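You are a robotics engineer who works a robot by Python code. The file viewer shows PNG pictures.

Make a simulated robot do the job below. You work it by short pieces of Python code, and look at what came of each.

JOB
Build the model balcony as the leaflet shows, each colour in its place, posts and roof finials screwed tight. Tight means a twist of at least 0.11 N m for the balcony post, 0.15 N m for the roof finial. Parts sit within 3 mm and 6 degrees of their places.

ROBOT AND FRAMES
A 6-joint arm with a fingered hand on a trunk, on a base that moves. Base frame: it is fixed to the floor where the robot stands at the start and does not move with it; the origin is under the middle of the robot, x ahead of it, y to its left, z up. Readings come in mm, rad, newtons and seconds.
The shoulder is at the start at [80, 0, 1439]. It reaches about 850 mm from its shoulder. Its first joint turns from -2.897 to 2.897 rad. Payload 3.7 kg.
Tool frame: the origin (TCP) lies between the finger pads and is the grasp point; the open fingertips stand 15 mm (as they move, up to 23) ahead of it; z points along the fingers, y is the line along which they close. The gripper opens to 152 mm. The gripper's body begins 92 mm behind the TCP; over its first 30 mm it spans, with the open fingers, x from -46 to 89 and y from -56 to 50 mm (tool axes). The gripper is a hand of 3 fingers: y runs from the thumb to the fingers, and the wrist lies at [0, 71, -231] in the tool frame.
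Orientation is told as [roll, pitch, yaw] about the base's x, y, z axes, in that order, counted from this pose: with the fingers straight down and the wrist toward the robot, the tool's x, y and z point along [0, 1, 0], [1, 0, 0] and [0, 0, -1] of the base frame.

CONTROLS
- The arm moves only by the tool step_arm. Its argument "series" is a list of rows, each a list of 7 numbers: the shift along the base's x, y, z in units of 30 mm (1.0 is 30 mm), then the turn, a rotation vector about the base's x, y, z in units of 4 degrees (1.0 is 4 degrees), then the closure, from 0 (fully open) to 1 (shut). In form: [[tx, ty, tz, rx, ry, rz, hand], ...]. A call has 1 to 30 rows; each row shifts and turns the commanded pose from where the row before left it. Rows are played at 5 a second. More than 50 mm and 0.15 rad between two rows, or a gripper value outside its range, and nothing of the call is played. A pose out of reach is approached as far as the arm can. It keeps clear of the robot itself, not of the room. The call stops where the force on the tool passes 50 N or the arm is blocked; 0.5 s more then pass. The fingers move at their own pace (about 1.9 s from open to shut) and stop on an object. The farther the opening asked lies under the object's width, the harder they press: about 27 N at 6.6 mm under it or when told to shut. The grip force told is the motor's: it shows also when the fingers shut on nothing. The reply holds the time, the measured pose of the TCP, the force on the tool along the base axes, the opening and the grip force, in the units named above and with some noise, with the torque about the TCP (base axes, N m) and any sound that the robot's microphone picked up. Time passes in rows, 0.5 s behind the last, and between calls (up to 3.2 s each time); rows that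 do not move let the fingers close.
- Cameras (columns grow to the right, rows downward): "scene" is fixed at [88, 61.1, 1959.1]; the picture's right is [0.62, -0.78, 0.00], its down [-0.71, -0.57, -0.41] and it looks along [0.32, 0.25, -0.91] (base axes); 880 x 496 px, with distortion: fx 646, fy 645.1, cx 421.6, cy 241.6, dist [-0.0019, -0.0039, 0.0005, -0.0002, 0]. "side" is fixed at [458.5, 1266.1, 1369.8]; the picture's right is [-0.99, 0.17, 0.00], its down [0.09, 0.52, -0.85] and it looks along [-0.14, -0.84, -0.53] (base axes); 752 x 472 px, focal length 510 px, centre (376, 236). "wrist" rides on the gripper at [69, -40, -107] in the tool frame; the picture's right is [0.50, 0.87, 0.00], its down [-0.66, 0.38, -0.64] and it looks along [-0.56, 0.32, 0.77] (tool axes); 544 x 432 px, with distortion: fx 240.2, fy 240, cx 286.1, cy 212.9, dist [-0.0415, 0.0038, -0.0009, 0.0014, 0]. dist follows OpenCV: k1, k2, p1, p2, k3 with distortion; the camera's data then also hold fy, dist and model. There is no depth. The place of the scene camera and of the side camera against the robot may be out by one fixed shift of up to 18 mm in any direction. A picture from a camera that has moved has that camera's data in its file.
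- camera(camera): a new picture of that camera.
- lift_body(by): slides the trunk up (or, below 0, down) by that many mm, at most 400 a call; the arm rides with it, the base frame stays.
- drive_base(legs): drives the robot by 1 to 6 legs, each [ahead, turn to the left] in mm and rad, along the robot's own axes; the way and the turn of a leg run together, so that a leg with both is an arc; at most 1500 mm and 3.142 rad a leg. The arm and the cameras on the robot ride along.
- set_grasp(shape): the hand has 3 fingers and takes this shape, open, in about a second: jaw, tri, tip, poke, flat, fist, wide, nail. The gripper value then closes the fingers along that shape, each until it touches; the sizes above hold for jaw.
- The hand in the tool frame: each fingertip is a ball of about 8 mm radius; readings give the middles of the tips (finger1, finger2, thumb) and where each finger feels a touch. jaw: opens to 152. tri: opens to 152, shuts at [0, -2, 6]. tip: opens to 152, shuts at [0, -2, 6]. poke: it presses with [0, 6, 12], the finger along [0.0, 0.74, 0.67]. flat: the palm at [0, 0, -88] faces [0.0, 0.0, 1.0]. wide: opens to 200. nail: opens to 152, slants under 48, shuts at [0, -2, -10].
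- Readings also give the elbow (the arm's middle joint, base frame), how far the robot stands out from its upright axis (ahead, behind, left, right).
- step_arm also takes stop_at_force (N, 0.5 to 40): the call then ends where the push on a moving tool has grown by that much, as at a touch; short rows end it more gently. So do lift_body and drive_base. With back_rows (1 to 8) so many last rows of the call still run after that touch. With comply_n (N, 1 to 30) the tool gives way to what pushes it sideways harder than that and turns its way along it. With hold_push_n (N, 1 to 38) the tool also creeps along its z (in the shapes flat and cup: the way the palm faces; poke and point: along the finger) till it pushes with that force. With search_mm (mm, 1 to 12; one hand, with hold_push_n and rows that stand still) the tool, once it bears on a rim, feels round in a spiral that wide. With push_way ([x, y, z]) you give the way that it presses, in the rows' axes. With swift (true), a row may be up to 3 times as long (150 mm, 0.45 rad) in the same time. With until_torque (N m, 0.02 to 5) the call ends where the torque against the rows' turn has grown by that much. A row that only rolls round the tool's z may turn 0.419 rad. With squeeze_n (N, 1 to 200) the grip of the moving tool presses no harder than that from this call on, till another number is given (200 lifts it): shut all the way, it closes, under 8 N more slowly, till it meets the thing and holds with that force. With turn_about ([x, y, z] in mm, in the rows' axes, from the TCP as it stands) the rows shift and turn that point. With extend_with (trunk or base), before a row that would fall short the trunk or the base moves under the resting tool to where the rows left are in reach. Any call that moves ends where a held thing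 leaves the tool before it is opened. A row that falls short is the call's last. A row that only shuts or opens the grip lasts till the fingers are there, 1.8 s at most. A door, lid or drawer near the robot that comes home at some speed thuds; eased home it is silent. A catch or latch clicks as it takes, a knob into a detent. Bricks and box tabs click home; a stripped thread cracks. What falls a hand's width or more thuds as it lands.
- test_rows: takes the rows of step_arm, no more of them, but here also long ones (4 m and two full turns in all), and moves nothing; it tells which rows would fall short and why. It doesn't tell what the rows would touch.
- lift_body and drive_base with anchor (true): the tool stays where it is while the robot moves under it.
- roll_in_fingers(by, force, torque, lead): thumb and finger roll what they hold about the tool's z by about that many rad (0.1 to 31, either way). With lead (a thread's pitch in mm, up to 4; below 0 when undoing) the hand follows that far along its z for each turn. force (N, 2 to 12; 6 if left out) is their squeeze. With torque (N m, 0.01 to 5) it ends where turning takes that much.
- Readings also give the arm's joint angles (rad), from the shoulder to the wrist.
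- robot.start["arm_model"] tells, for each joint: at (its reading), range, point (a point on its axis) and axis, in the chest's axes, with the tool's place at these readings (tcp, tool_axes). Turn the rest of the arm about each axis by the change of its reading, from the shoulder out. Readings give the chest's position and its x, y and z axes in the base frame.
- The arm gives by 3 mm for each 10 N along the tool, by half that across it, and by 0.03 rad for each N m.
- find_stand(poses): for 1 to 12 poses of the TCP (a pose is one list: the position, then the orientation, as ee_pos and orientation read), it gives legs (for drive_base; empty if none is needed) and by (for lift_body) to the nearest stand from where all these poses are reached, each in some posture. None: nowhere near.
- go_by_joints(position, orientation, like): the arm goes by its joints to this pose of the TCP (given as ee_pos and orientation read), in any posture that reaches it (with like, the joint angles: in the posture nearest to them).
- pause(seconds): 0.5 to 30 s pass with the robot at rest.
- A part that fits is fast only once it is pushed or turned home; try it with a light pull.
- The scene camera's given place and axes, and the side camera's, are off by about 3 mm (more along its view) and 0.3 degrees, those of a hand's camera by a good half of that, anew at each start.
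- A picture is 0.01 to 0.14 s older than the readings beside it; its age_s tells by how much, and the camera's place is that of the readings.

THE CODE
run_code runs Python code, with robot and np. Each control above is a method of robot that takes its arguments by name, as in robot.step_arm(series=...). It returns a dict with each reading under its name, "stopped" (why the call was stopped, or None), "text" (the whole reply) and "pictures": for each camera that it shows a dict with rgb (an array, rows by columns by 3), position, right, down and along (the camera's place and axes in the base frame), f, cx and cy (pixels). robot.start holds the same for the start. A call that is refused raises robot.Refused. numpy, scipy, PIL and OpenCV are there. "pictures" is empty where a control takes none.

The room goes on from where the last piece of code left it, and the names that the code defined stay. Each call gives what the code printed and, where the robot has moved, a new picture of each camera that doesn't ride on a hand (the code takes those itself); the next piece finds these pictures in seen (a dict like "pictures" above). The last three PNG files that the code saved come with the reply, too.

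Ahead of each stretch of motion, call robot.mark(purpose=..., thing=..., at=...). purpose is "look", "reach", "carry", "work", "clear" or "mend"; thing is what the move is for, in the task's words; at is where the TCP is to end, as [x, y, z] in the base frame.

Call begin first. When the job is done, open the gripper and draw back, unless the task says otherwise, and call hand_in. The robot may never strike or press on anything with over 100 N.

Request:
begin()

```text
The code runs in /workdir/runs/start0.
time_s: 0.0
ee_pos: [135.1, 481.6, 1015.2]
orientation: [0.0, 0.0, -0.001]
force: [-0.5, -0.2, -0.2]
ft_torque: [-0.03, -0.02, 0.0]
gripper_width: 152.2
grasp_force: 0.0
shape: jaw
fingertips: [[73.1, 41.6, 5.2], [-73.4, 41.8, 6.2], [-0.1, -83.6, 6.0]]
joint angles: [-1.314, 0.663, 0.0, 1.248, 0.75, -1.993, 1.604]
elbow: [141.4, 231.6, 1191.8]
trunk travel left (down, up): [-799.0, 41.0]
robot x, y, heading: [-1.7, 1.1, -0.001]
stands out: [268.0, 268.0, 576.0, 304.0]
chest position: [-0.2, -0.1, 1438.2]
chest axes: [[1.0, 0.0, 0.0], [0.0, 1.0, -0.0002], [0.0, 0.0002, 1.0]]
at 0 s; pictures: scene, side
```

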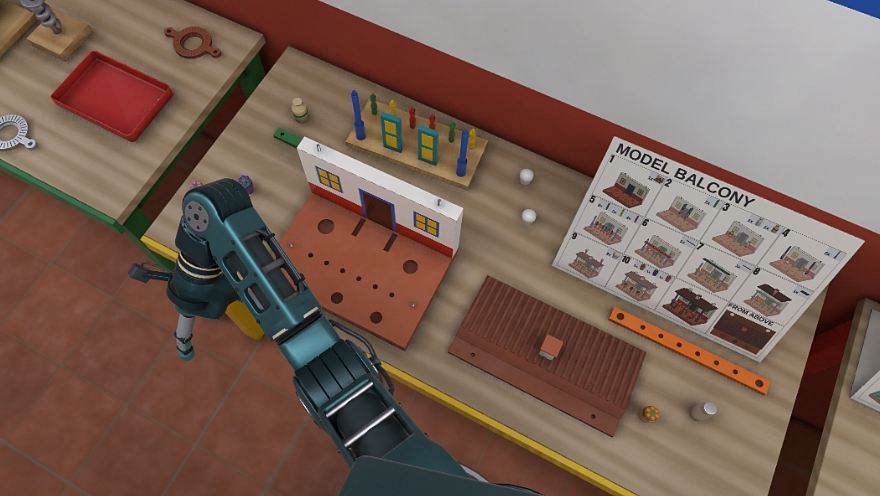

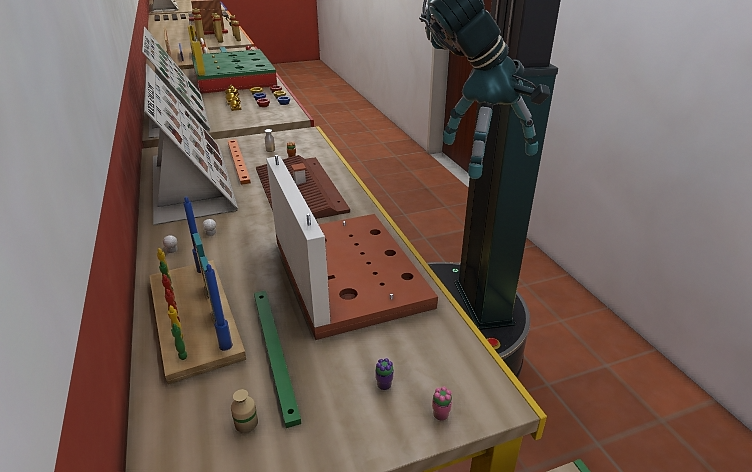

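```python
import numpy as np, cv2
from PIL import Image
print(robot.start.keys())
for k,v in robot.start.items():
    if k not in('pictures','text'): print(k,v)
for k,p in robot.start['pictures'].items():
    print(k,{a:b for a,b in p.items() if a!='rgb'})
sc=robot.start['pictures']['scene']['rgb']
def crop(img,x0,y0,x1,y1,s,name):
    c=img[y0:y1,x0:x1]
    c=cv2.resize(c,None,fx=s,fy=s,interpolation=cv2.INTER_CUBIC)
    Image.fromarray(c).save(name)
crop(sc,540,120,880,380,4,'a.png')
crop(sc,230,60,560,360,4,'b.png')
w=robot.camera(camera='wrist')
print(w['text'])
Image.fromarray(w['pictures']['wrist']['rgb']).save('c.png')
```

```text
dict_keys(['stopped', 'text', 'time_s', 'ee_pos', 'orientation', 'force', 'ft_torque', 'gripper_width', 'grasp_force', 'shape', 'fingertips', 'joint angles', 'elbow', 'trunk travel left (down, up)', 'robot x, y, heading', 'stands out', 'chest position', 'chest axes', 'pictures', 'arm_model'])
stopped None
time_s 0.0
ee_pos [135.1, 481.6, 1015.2]
orientation [0.0, 0.0, -0.001]
force [-0.5, -0.2, -0.2]
ft_torque [-0.03, -0.02, 0.0]
gripper_width 152.2
grasp_force 0.0
shape jaw
fingertips [[73.1, 41.6, 5.2], [-73.4, 41.8, 6.2], [-0.1, -83.6, 6.0]]
joint angles [-1.314, 0.663, 0.0, 1.248, 0.75, -1.993, 1.604]
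elbow [141.4, 231.6, 1191.8]
trunk travel left (down, up) [-799.0, 41.0]
robot x, y, heading [-1.7, 1.1, -0.001]
stands out [268.0, 268.0, 576.0, 304.0]
chest position [-0.2, -0.1, 1438.2]
chest axes [[1.0, 0.0, 0.0], [0.0, 1.0, -0.0002], [0.0, 0.0002, 1.0]]
arm_model {'at': [-1.31388, 0.6634, 0.0, 1.24739, 0.74962, -1.99264, 1.60466], 'range': [[-2.86234, 2.86234], [-1.15192, 2.16421], [0.0, 0.0], [0.03491, 2.56563], [-2.86234, 2.86234], [-2.00713, 0.95993], [-3.00197, 3.00197]], 'point': [[80.0, -0.3, 98.3], [80.0, -0.2, 0.1], [96.0, 60.8, -80.6], [140.5, 229.8, -247.2], [163.5, 317.5, -252.3], [206.1, 479.7, -192.9], [161.1, 479.7, -246.6]], 'axis': [[0.0, 0.0002, -1.0], [0.9672, -0.2541, -0.0001], [0.0, 0.0, 0.0], [0.9672, -0.2541, -0.0001], [0.2396, 0.9117, 0.3337], [0.7657, 0.0339, -0.6424], [-0.6427, 0.0002, -0.7661]], 'slides': [False, False, False, False, False, False, False], 'tcp': [135.4, 479.8, -423.5], 'tool_axes': [[0.0001, 1.0, 0.0002], [1.0, -0.0001, 0.0001], [0.0001, 0.0002, -1.0]]}
scene {'position': array([  88. ,   61.1, 1959.1]), 'right': array([ 0.6234, -0.7819,  0.    ]), 'down': array([-0.7149, -0.5699, -0.4051]), 'along': array([ 0.3167,  0.2525, -0.9143]), 'f': 646.0, 'cx': 421.6, 'cy': 241.6, 'fy': 645.1, 'dist': array([-0.0019, -0.0039,  0.0005, -0.0002,  0.    ]), 'model': 'radial', 'age_s': 0.108}
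wrist {'position': array([  95.5,  549.1, 1121. ]), 'right': array([0.8658, 0.5004, 0.0014]), 'down': array([ 0.3822, -0.6631,  0.6435]), 'along': array([ 0.323 , -0.5566, -0.7654]), 'f': 240.2, 'cx': 286.1, 'cy': 212.9, 'fy': 240.0, 'dist': array([-0.0415,  0.0038, -0.0009,  0.0014,  0.    ]), 'model': 'radial', 'age_s': 0.033}
side {'position': array([ 458.5, 1266.1, 1369.8]), 'right': array([-0.986 ,  0.1667,  0.    ]), 'down': array([ 0.0886,  0.5238, -0.8472]), 'along': array([-0.1413, -0.8353, -0.5313]), 'f': 510.1, 'cx': 376.0, 'cy': 236.0, 'age_s': 0.063}
taken
at 0 s; pictures: a.png, b.png, c.png
```

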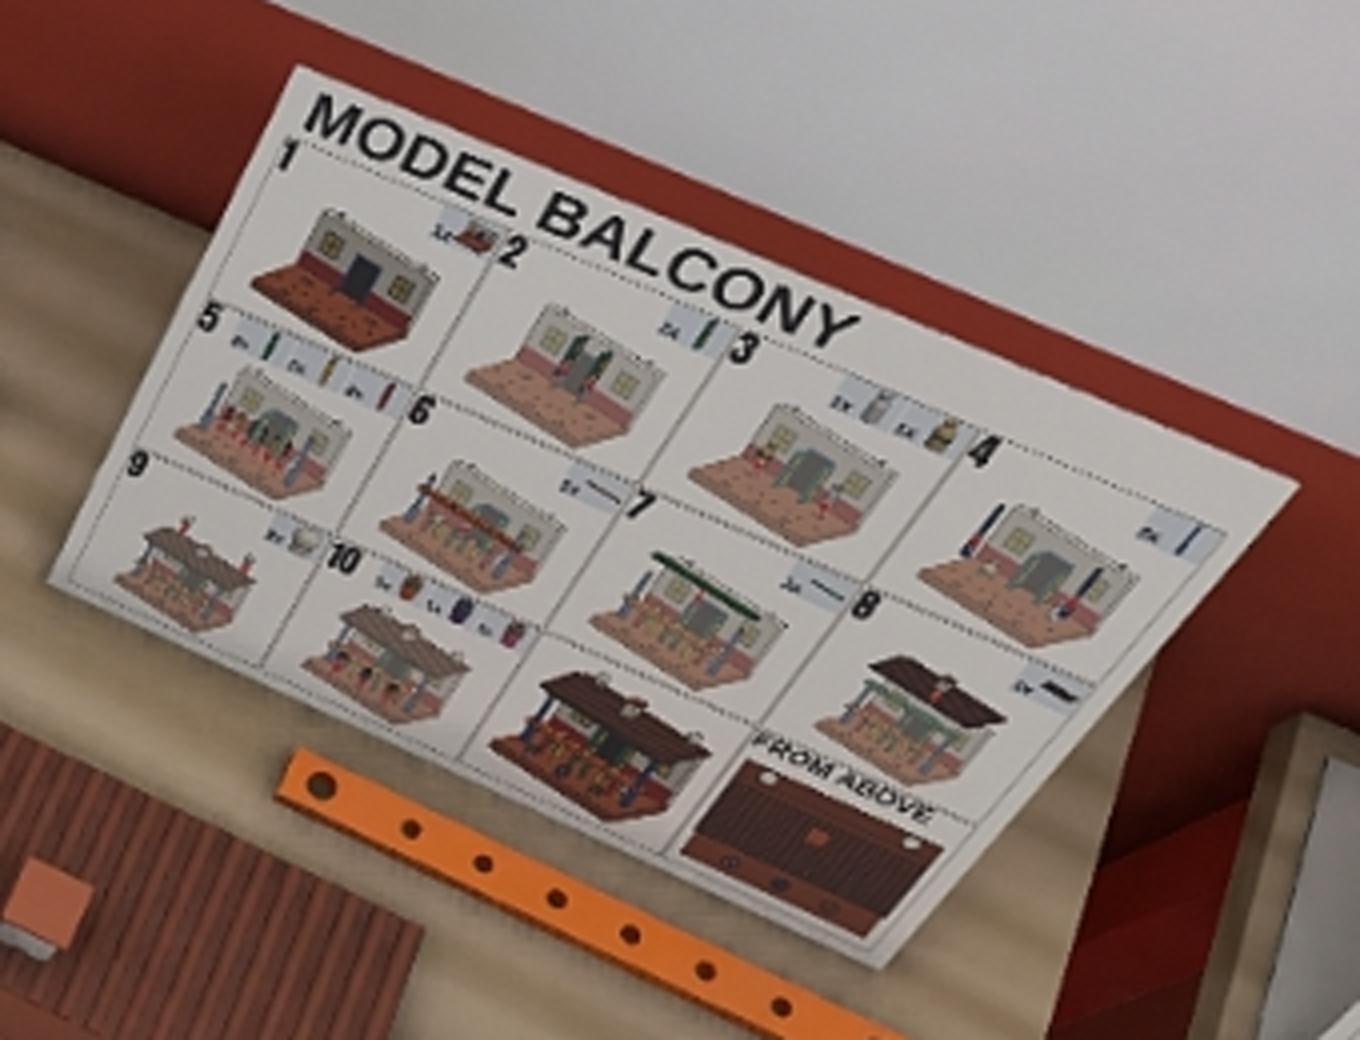

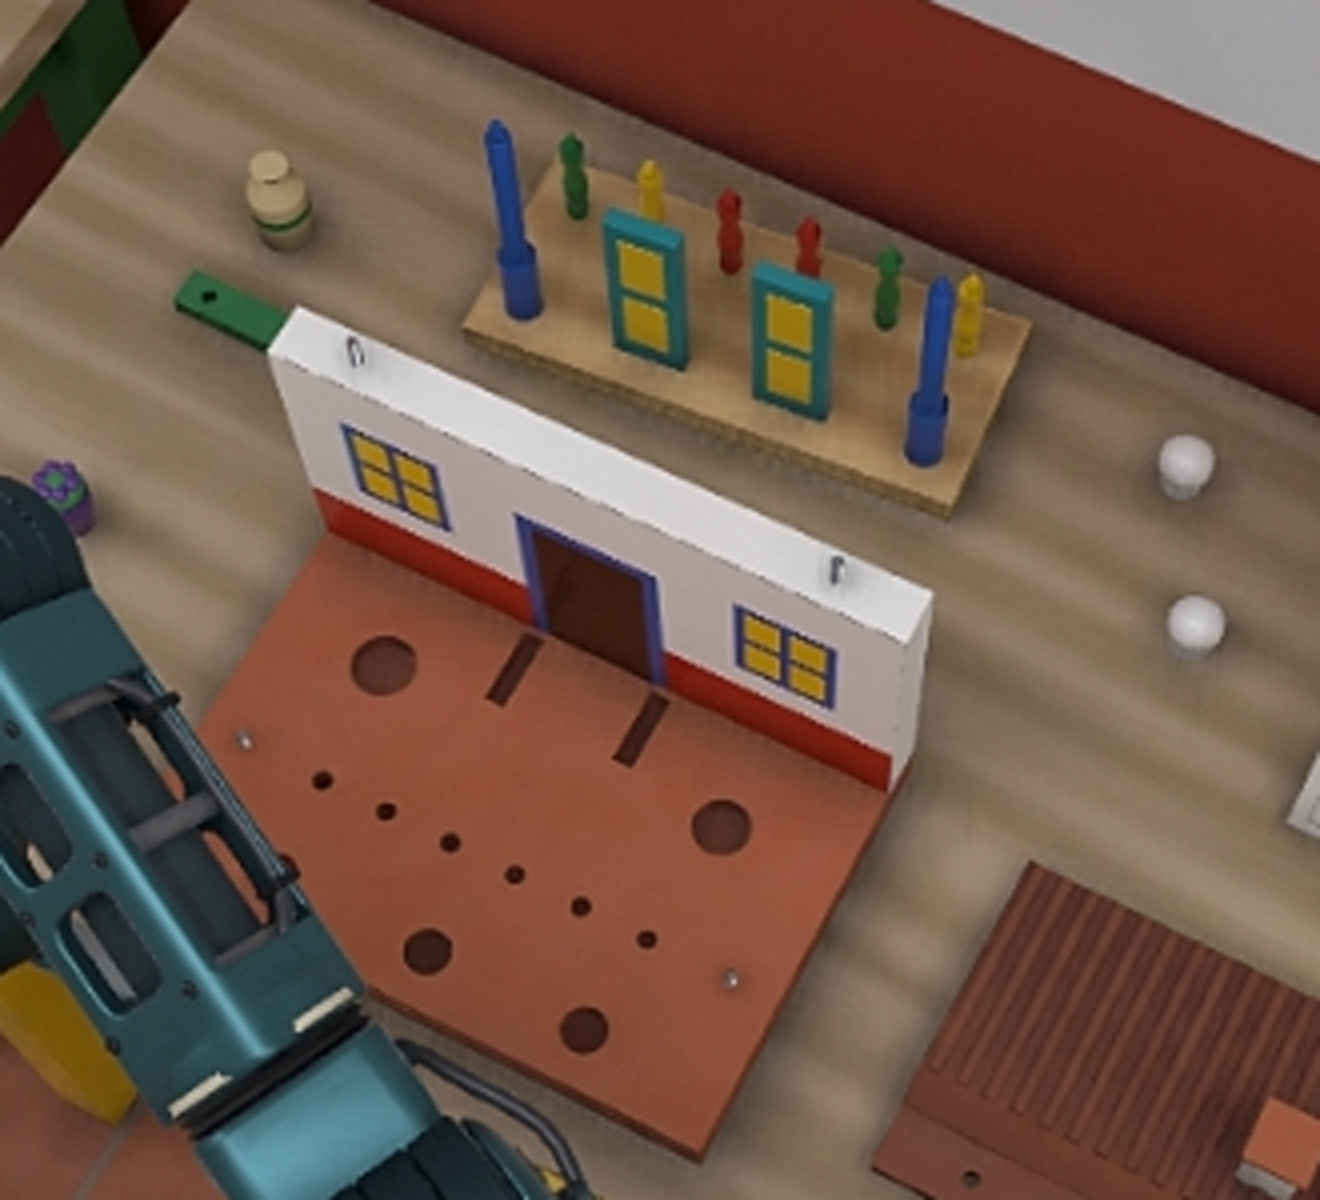

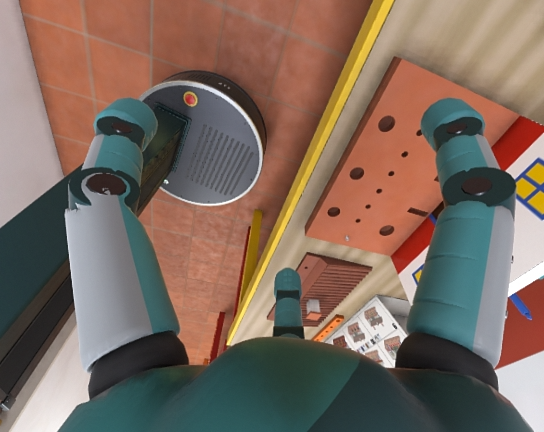

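```python
def avg(cam,n=12):
    L=[];P=None
    for i in range(n):
        r=robot.camera(camera=cam); P=r['pictures'][cam]; L.append(P['rgb'].astype(np.float32))
    Q=dict(P); Q['rgb']=np.clip(np.mean(L,0)+.5,0,255).astype(np.uint8); Q['f32']=np.mean(L,0); Q['L']=L
    return Q
S0=avg('scene',16); D0=avg('side',16)
print(np.std(S0['L'],0).mean(), S0['position'], r if False else '')
src=np.float32([[540+297/4,120+65/4],[540+1299/4,120+486/4],[540+879/4,120+968/4],[540+48/4,120+581/4]])-0.375
W,H=1800,1300
M=cv2.getPerspectiveTransform(src,np.float32([[0,0],[W,0],[W,H],[0,H]]))
o=cv2.warpPerspective(S0['f32'],M,(W,H),flags=cv2.INTER_LANCZOS4)
o=o+1.0*(o-cv2.GaussianBlur(o,(0,0),6))
Image.fromarray(np.clip(o*1.3,0,255).astype(np.uint8)).save('a.png')
crop(D0['rgb'],130,120,480,460,4,'b.png')
print(robot.camera(camera='scene')['text'])
```

```text
0.7290184 [  88.    61.1 1959.1] 
taken
at 0 s; pictures: a.png, b.png
```

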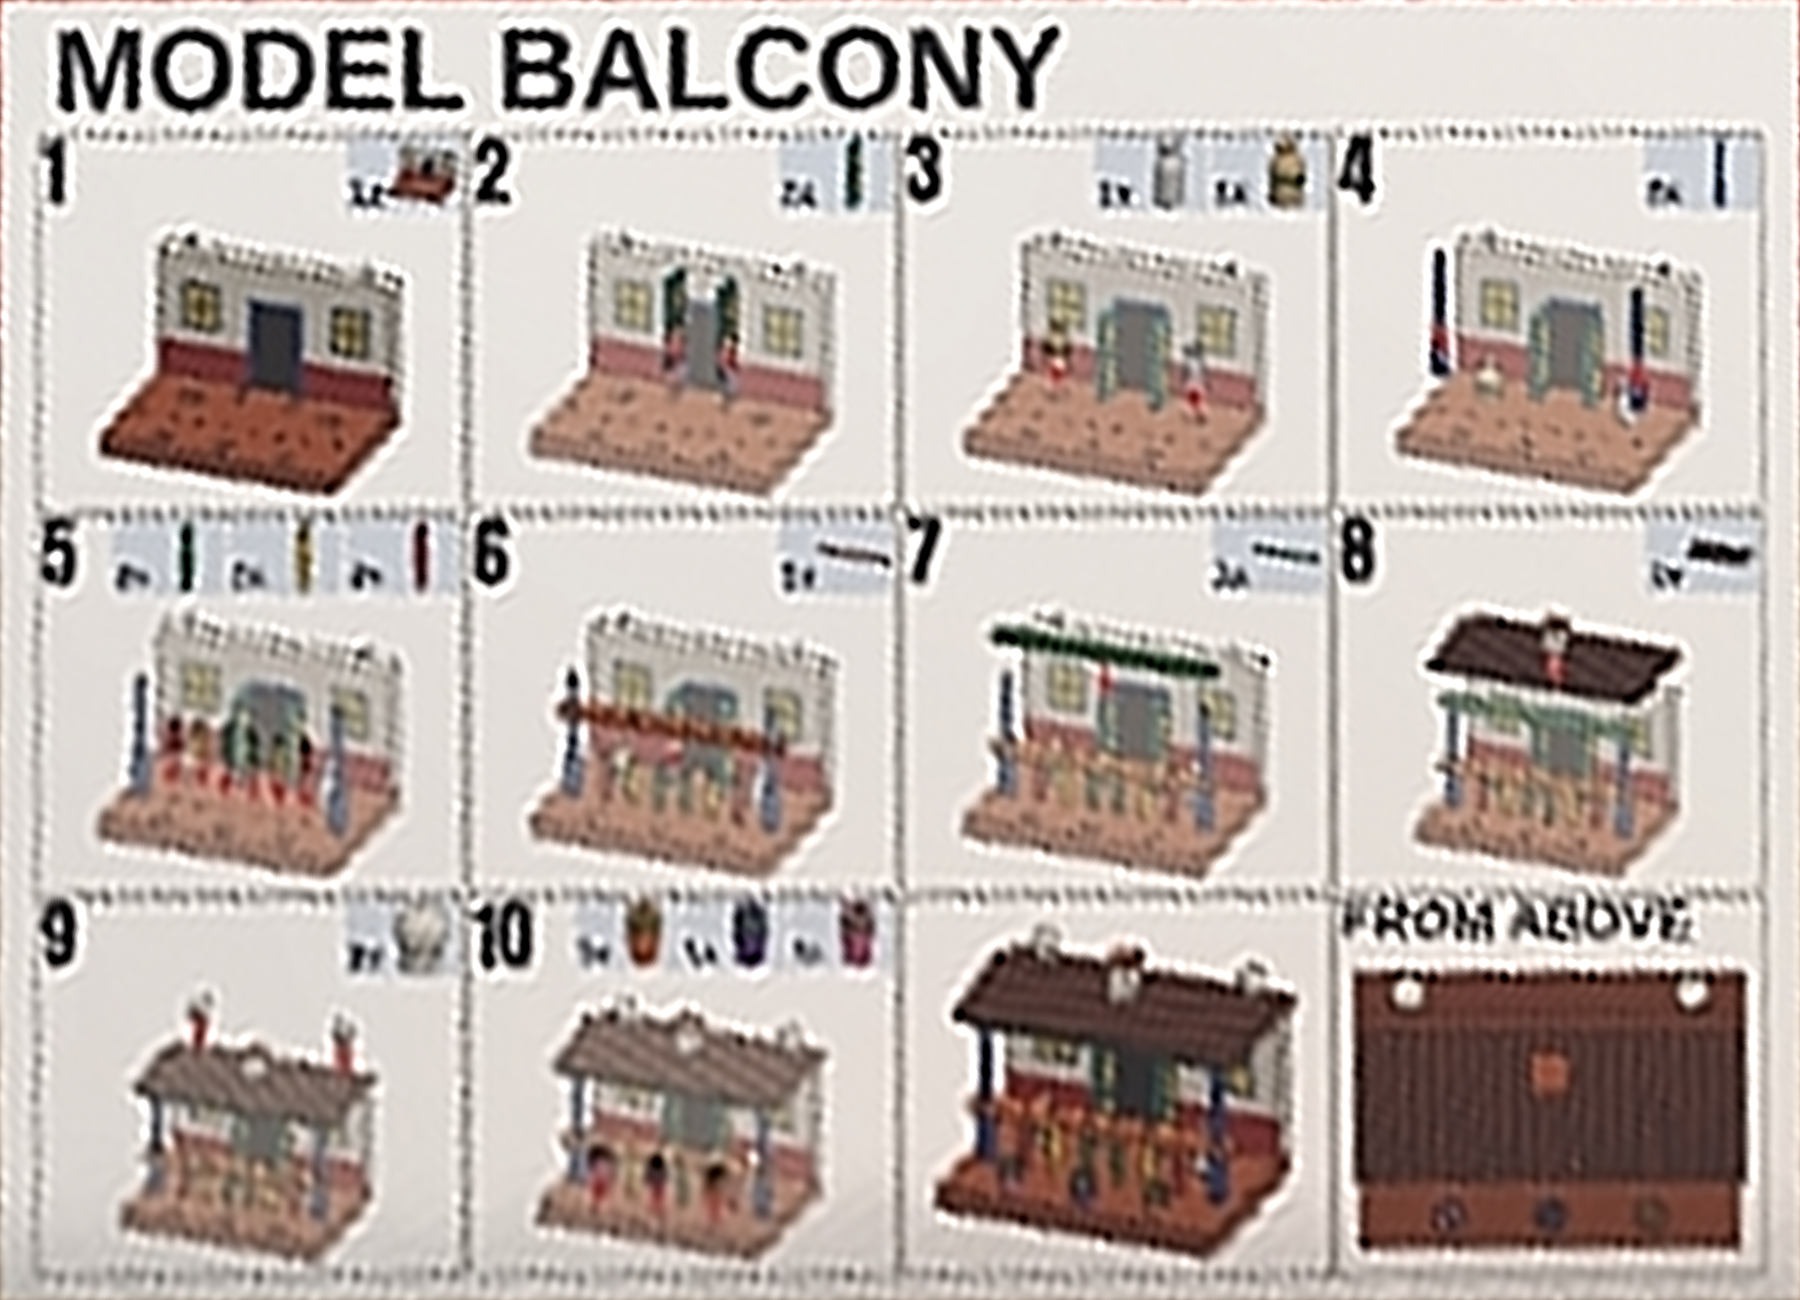

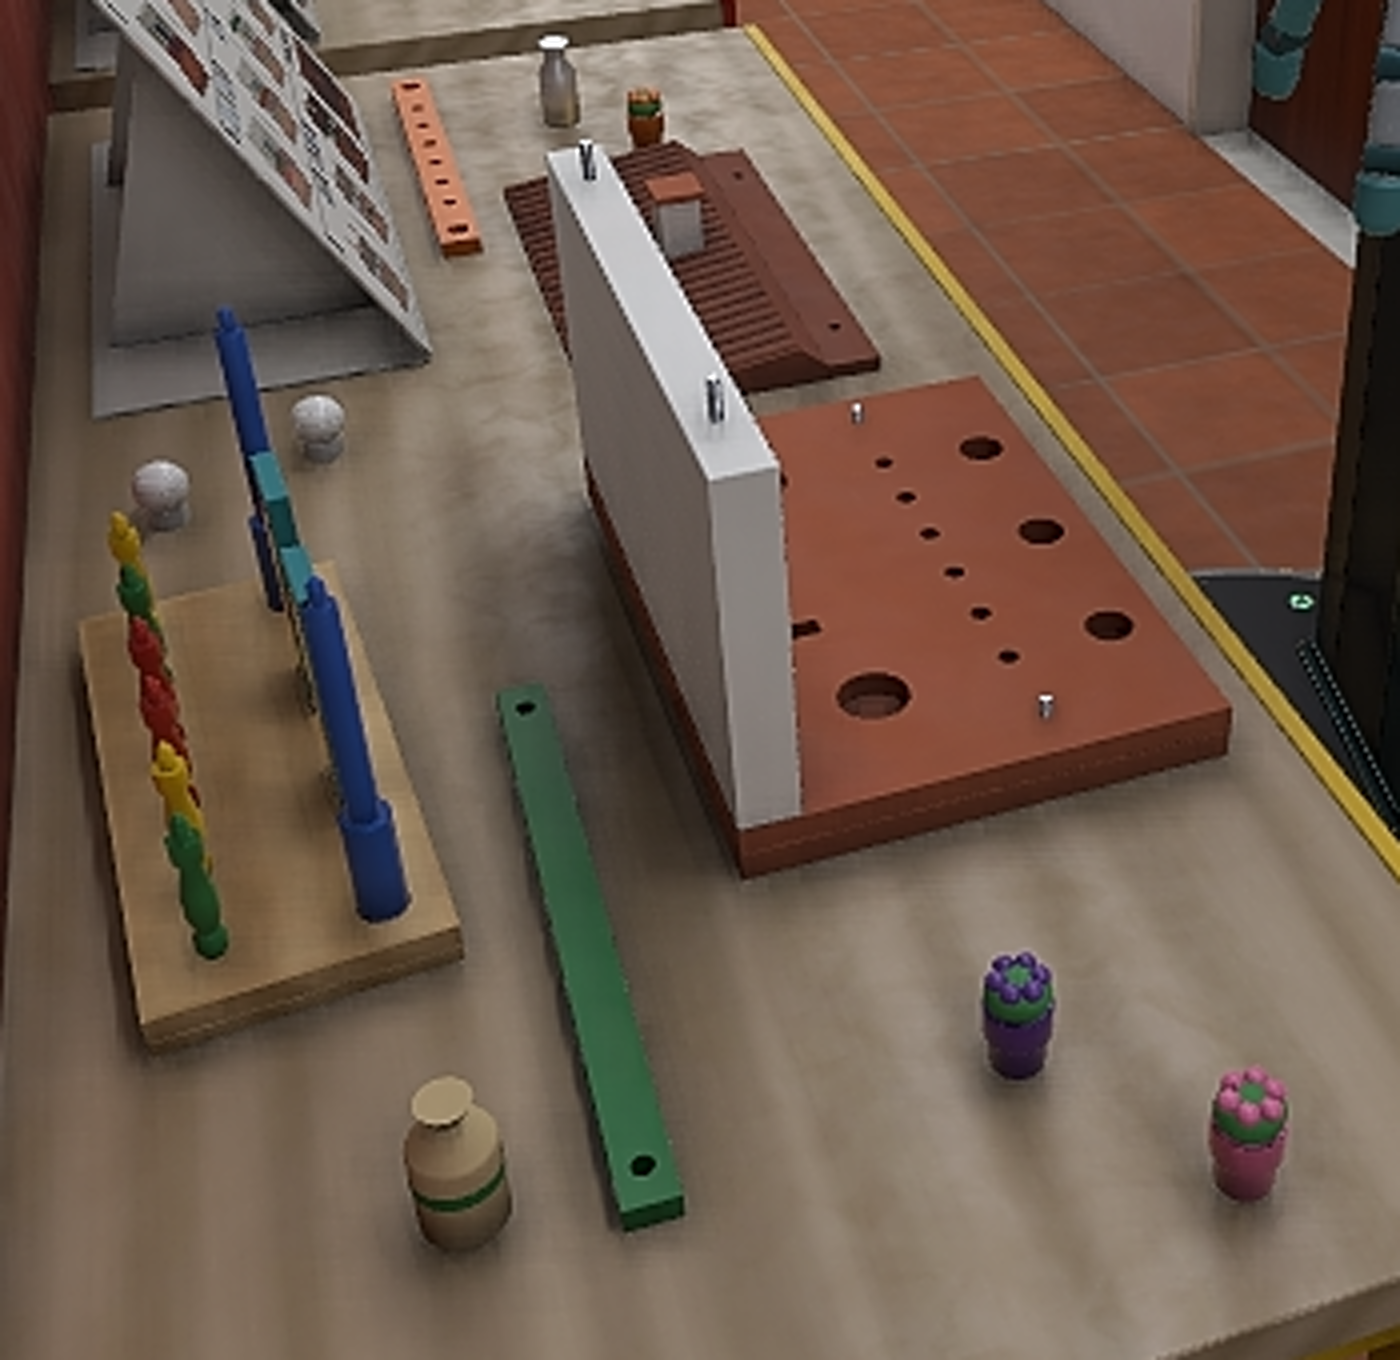

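```python
o=cv2.warpPerspective(S0['f32'],M,(W,H),flags=cv2.INTER_CUBIC)
def sat(im,k=2.0):
    g=im.mean(2,keepdims=True); return np.clip((g+(im-g)*k)*1.3,0,255).astype(np.uint8)
oo=sat(o)
A=np.vstack([np.hstack([oo[520:900,40:470],oo[520:900,470:900]]),np.hstack([oo[900:1280,470:900],oo[900:1280,900:1330]])])
Image.fromarray(cv2.resize(A,None,fx=1.8,fy=1.8,interpolation=cv2.INTER_CUBIC)).save('a.png')
A=np.vstack([np.hstack([oo[130:510,470:900],oo[130:510,900:1330]]),np.hstack([oo[130:510,1330:1760],oo[900:1280,1330:1760]])])
Image.fromarray(cv2.resize(A,None,fx=1.8,fy=1.8,interpolation=cv2.INTER_CUBIC)).save('b.png')
crop(S0['rgb'],430,250,790,460,4,'c.png')
```

```text
at 0 s; pictures: a.png, b.png, c.png
```

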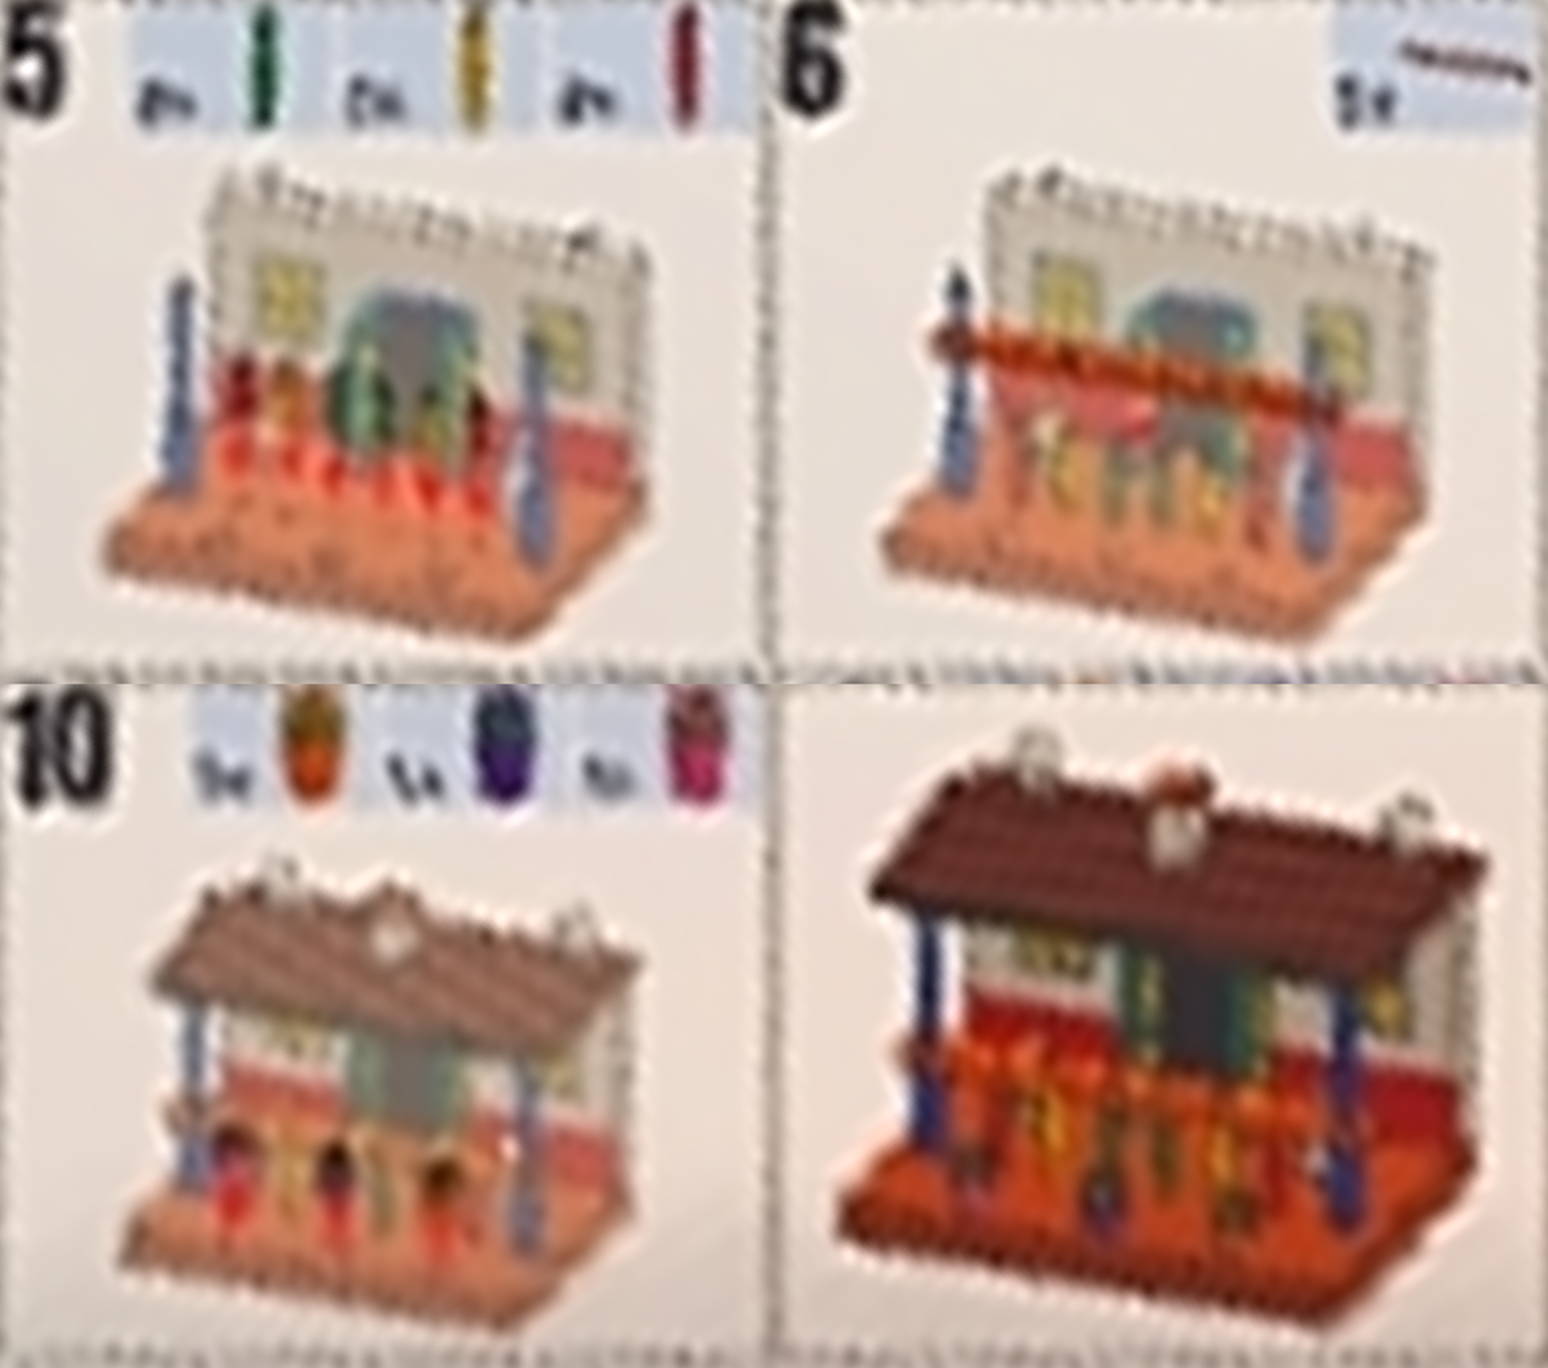

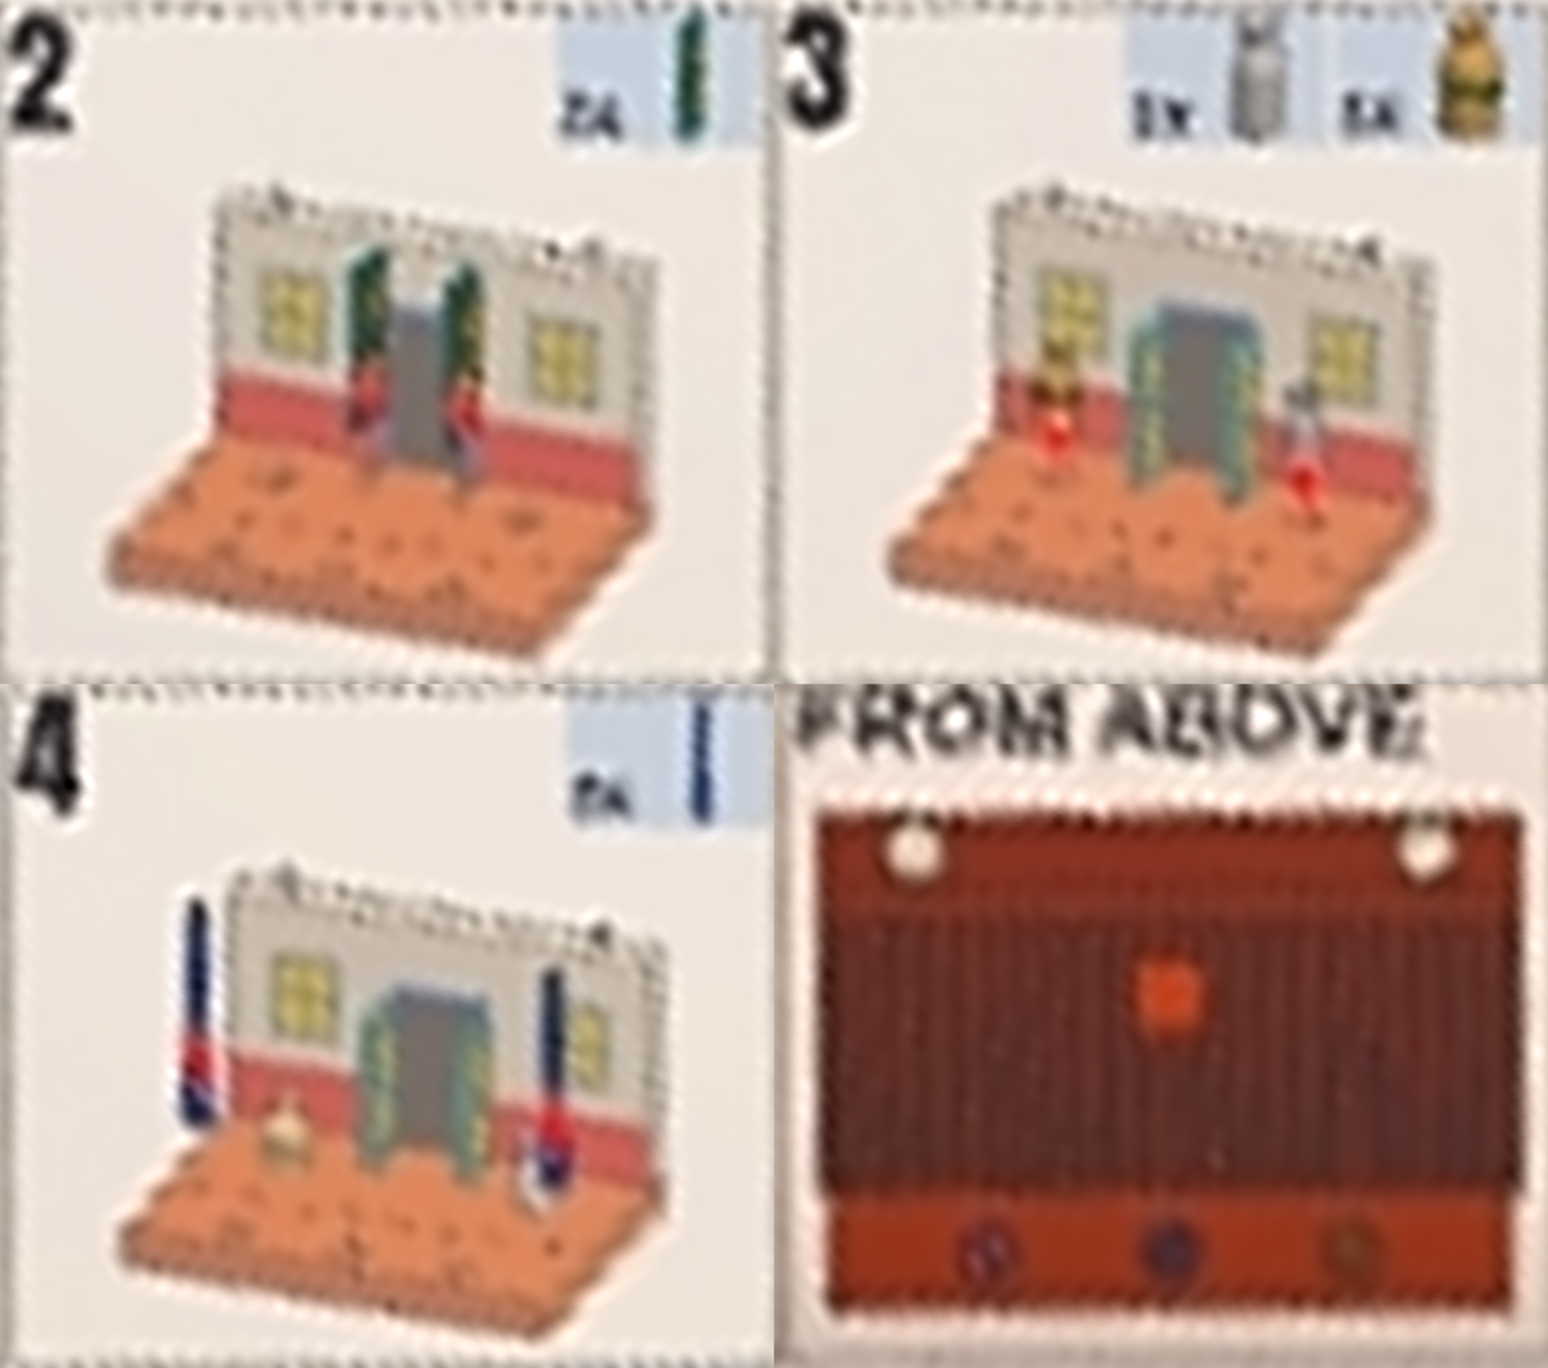

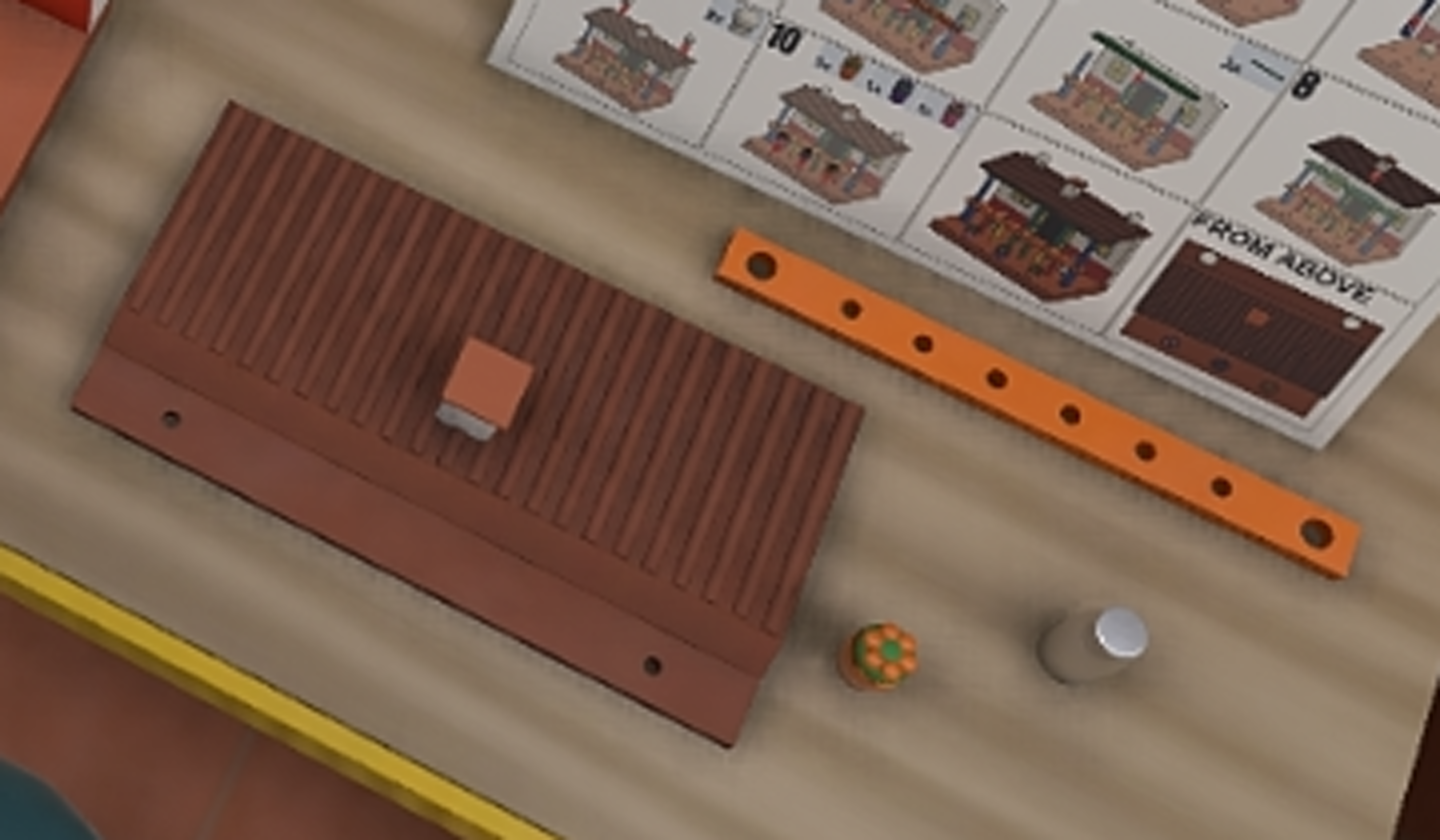

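```python
from scipy.spatial.transform import Rotation as Rot
from scipy.optimize import least_squares
def camR(P): return np.array([P['right'],P['down'],P['along']],float)
def orth(R):
    u,s,vt=np.linalg.svd(R); return u@vt
def Kd(P):
    K=np.array([[P['f'],0,P['cx']],[0,P.get('fy',P['f']),P['cy']],[0,0,1.]])
    return K,np.array(P.get('dist',np.zeros(5)),float)
def proj(P,X):
    X=np.atleast_2d(np.array(X,float)); K,d=Kd(P)
    c=(X-P['position'])@orth(camR(P)).T
    x=c[:,0]/c[:,2];y=c[:,1]/c[:,2];r2=x*x+y*y
    k=1+d[0]*r2+d[1]*r2**2+d[4]*r2**3
    xd=x*k+2*d[2]*x*y+d[3]*(r2+2*x*x); yd=y*k+d[2]*(r2+2*y*y)+2*d[3]*x*y
    return np.c_[K[0,0]*xd+K[0,2],K[1,1]*yd+K[1,2]]
def ray(P,uv):
    K,d=Kd(P); uv=np.array(uv,float).reshape(-1,1,2)
    n=cv2.undistortPointsIter(uv,K,d,None,None,(3,50,1e-9)).reshape(-1,2)
    v=np.c_[n,np.ones(len(n))]@orth(camR(P)); v/=np.linalg.norm(v,axis=1,keepdims=True)
    return v if len(v)>1 else v[0]
def onz(P,uv,z):
    v=np.atleast_2d(ray(P,uv)); t=(z-P['position'][2])/v[:,2]; X=P['position']+v*t[:,None]
    return X if len(X)>1 else X[0]
def tri(obs):
    A=np.zeros((3,3));b=np.zeros(3)
    for P,uv in obs:
        v=ray(P,uv);Mx=np.eye(3)-np.outer(v,v);A+=Mx;b+=Mx@P['position']
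    X=np.linalg.solve(A,b)
    return X,[np.round(proj(P,X)[0]-uv,2) for P,uv in obs]
def zoom(img,x0,y0,x1,y1,s,name=None,pts=None,grid=10,gain=1.0,lines=None):
    c=cv2.resize(np.ascontiguousarray(img[y0:y1,x0:x1]),None,fx=s,fy=s,interpolation=cv2.INTER_CUBIC)
    c=np.clip(c.astype(float)*gain,0,255).astype(np.uint8)
    f=lambda p:((p[0]-x0+.5)*s-.5,(p[1]-y0+.5)*s-.5)
    if grid:
        for x in range((x0//grid+1)*grid,x1,grid):
            u=int(round(f((x,0))[0])); cv2.line(c,(u,0),(u,8),(255,255,0),1); cv2.putText(c,str(x),(u-12,20),0,.38,(255,255,0),1,cv2.LINE_AA)
        for y in range((y0//grid+1)*grid,y1,grid):
            u=int(round(f((0,y))[1])); cv2.line(c,(0,u),(8,u),(255,255,0),1); cv2.putText(c,str(y),(10,u+4),0,.38,(255,255,0),1,cv2.LINE_AA)
    if lines is not None:
        for L in lines:
            q=np.array([f(p) for p in L]); cv2.polylines(c,[np.int32(np.round(q*16))],False,(0,255,255),1,cv2.LINE_AA,4)
    if pts is not None:
        for p in pts:
            u,v=f(p)
            if abs(u)<1e4 and abs(v)<1e4: cv2.drawMarker(c,(int(round(u)),int(round(v))),(0,255,0),cv2.MARKER_CROSS,9,1)
    if name: Image.fromarray(c).save(name)
    return c
np.set_printoptions(precision=2,suppress=True,linewidth=160)
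W0=avg('wrist',12)
zoom(S0['rgb'],270,125,475,355,6,'a.png')
zoom(D0['rgb'],255,145,445,345,7,'b.png')
zoom(W0['rgb'],290,40,544,340,4,'c.png')
```

```text
at 0 s; pictures: a.png, b.png, c.png
```

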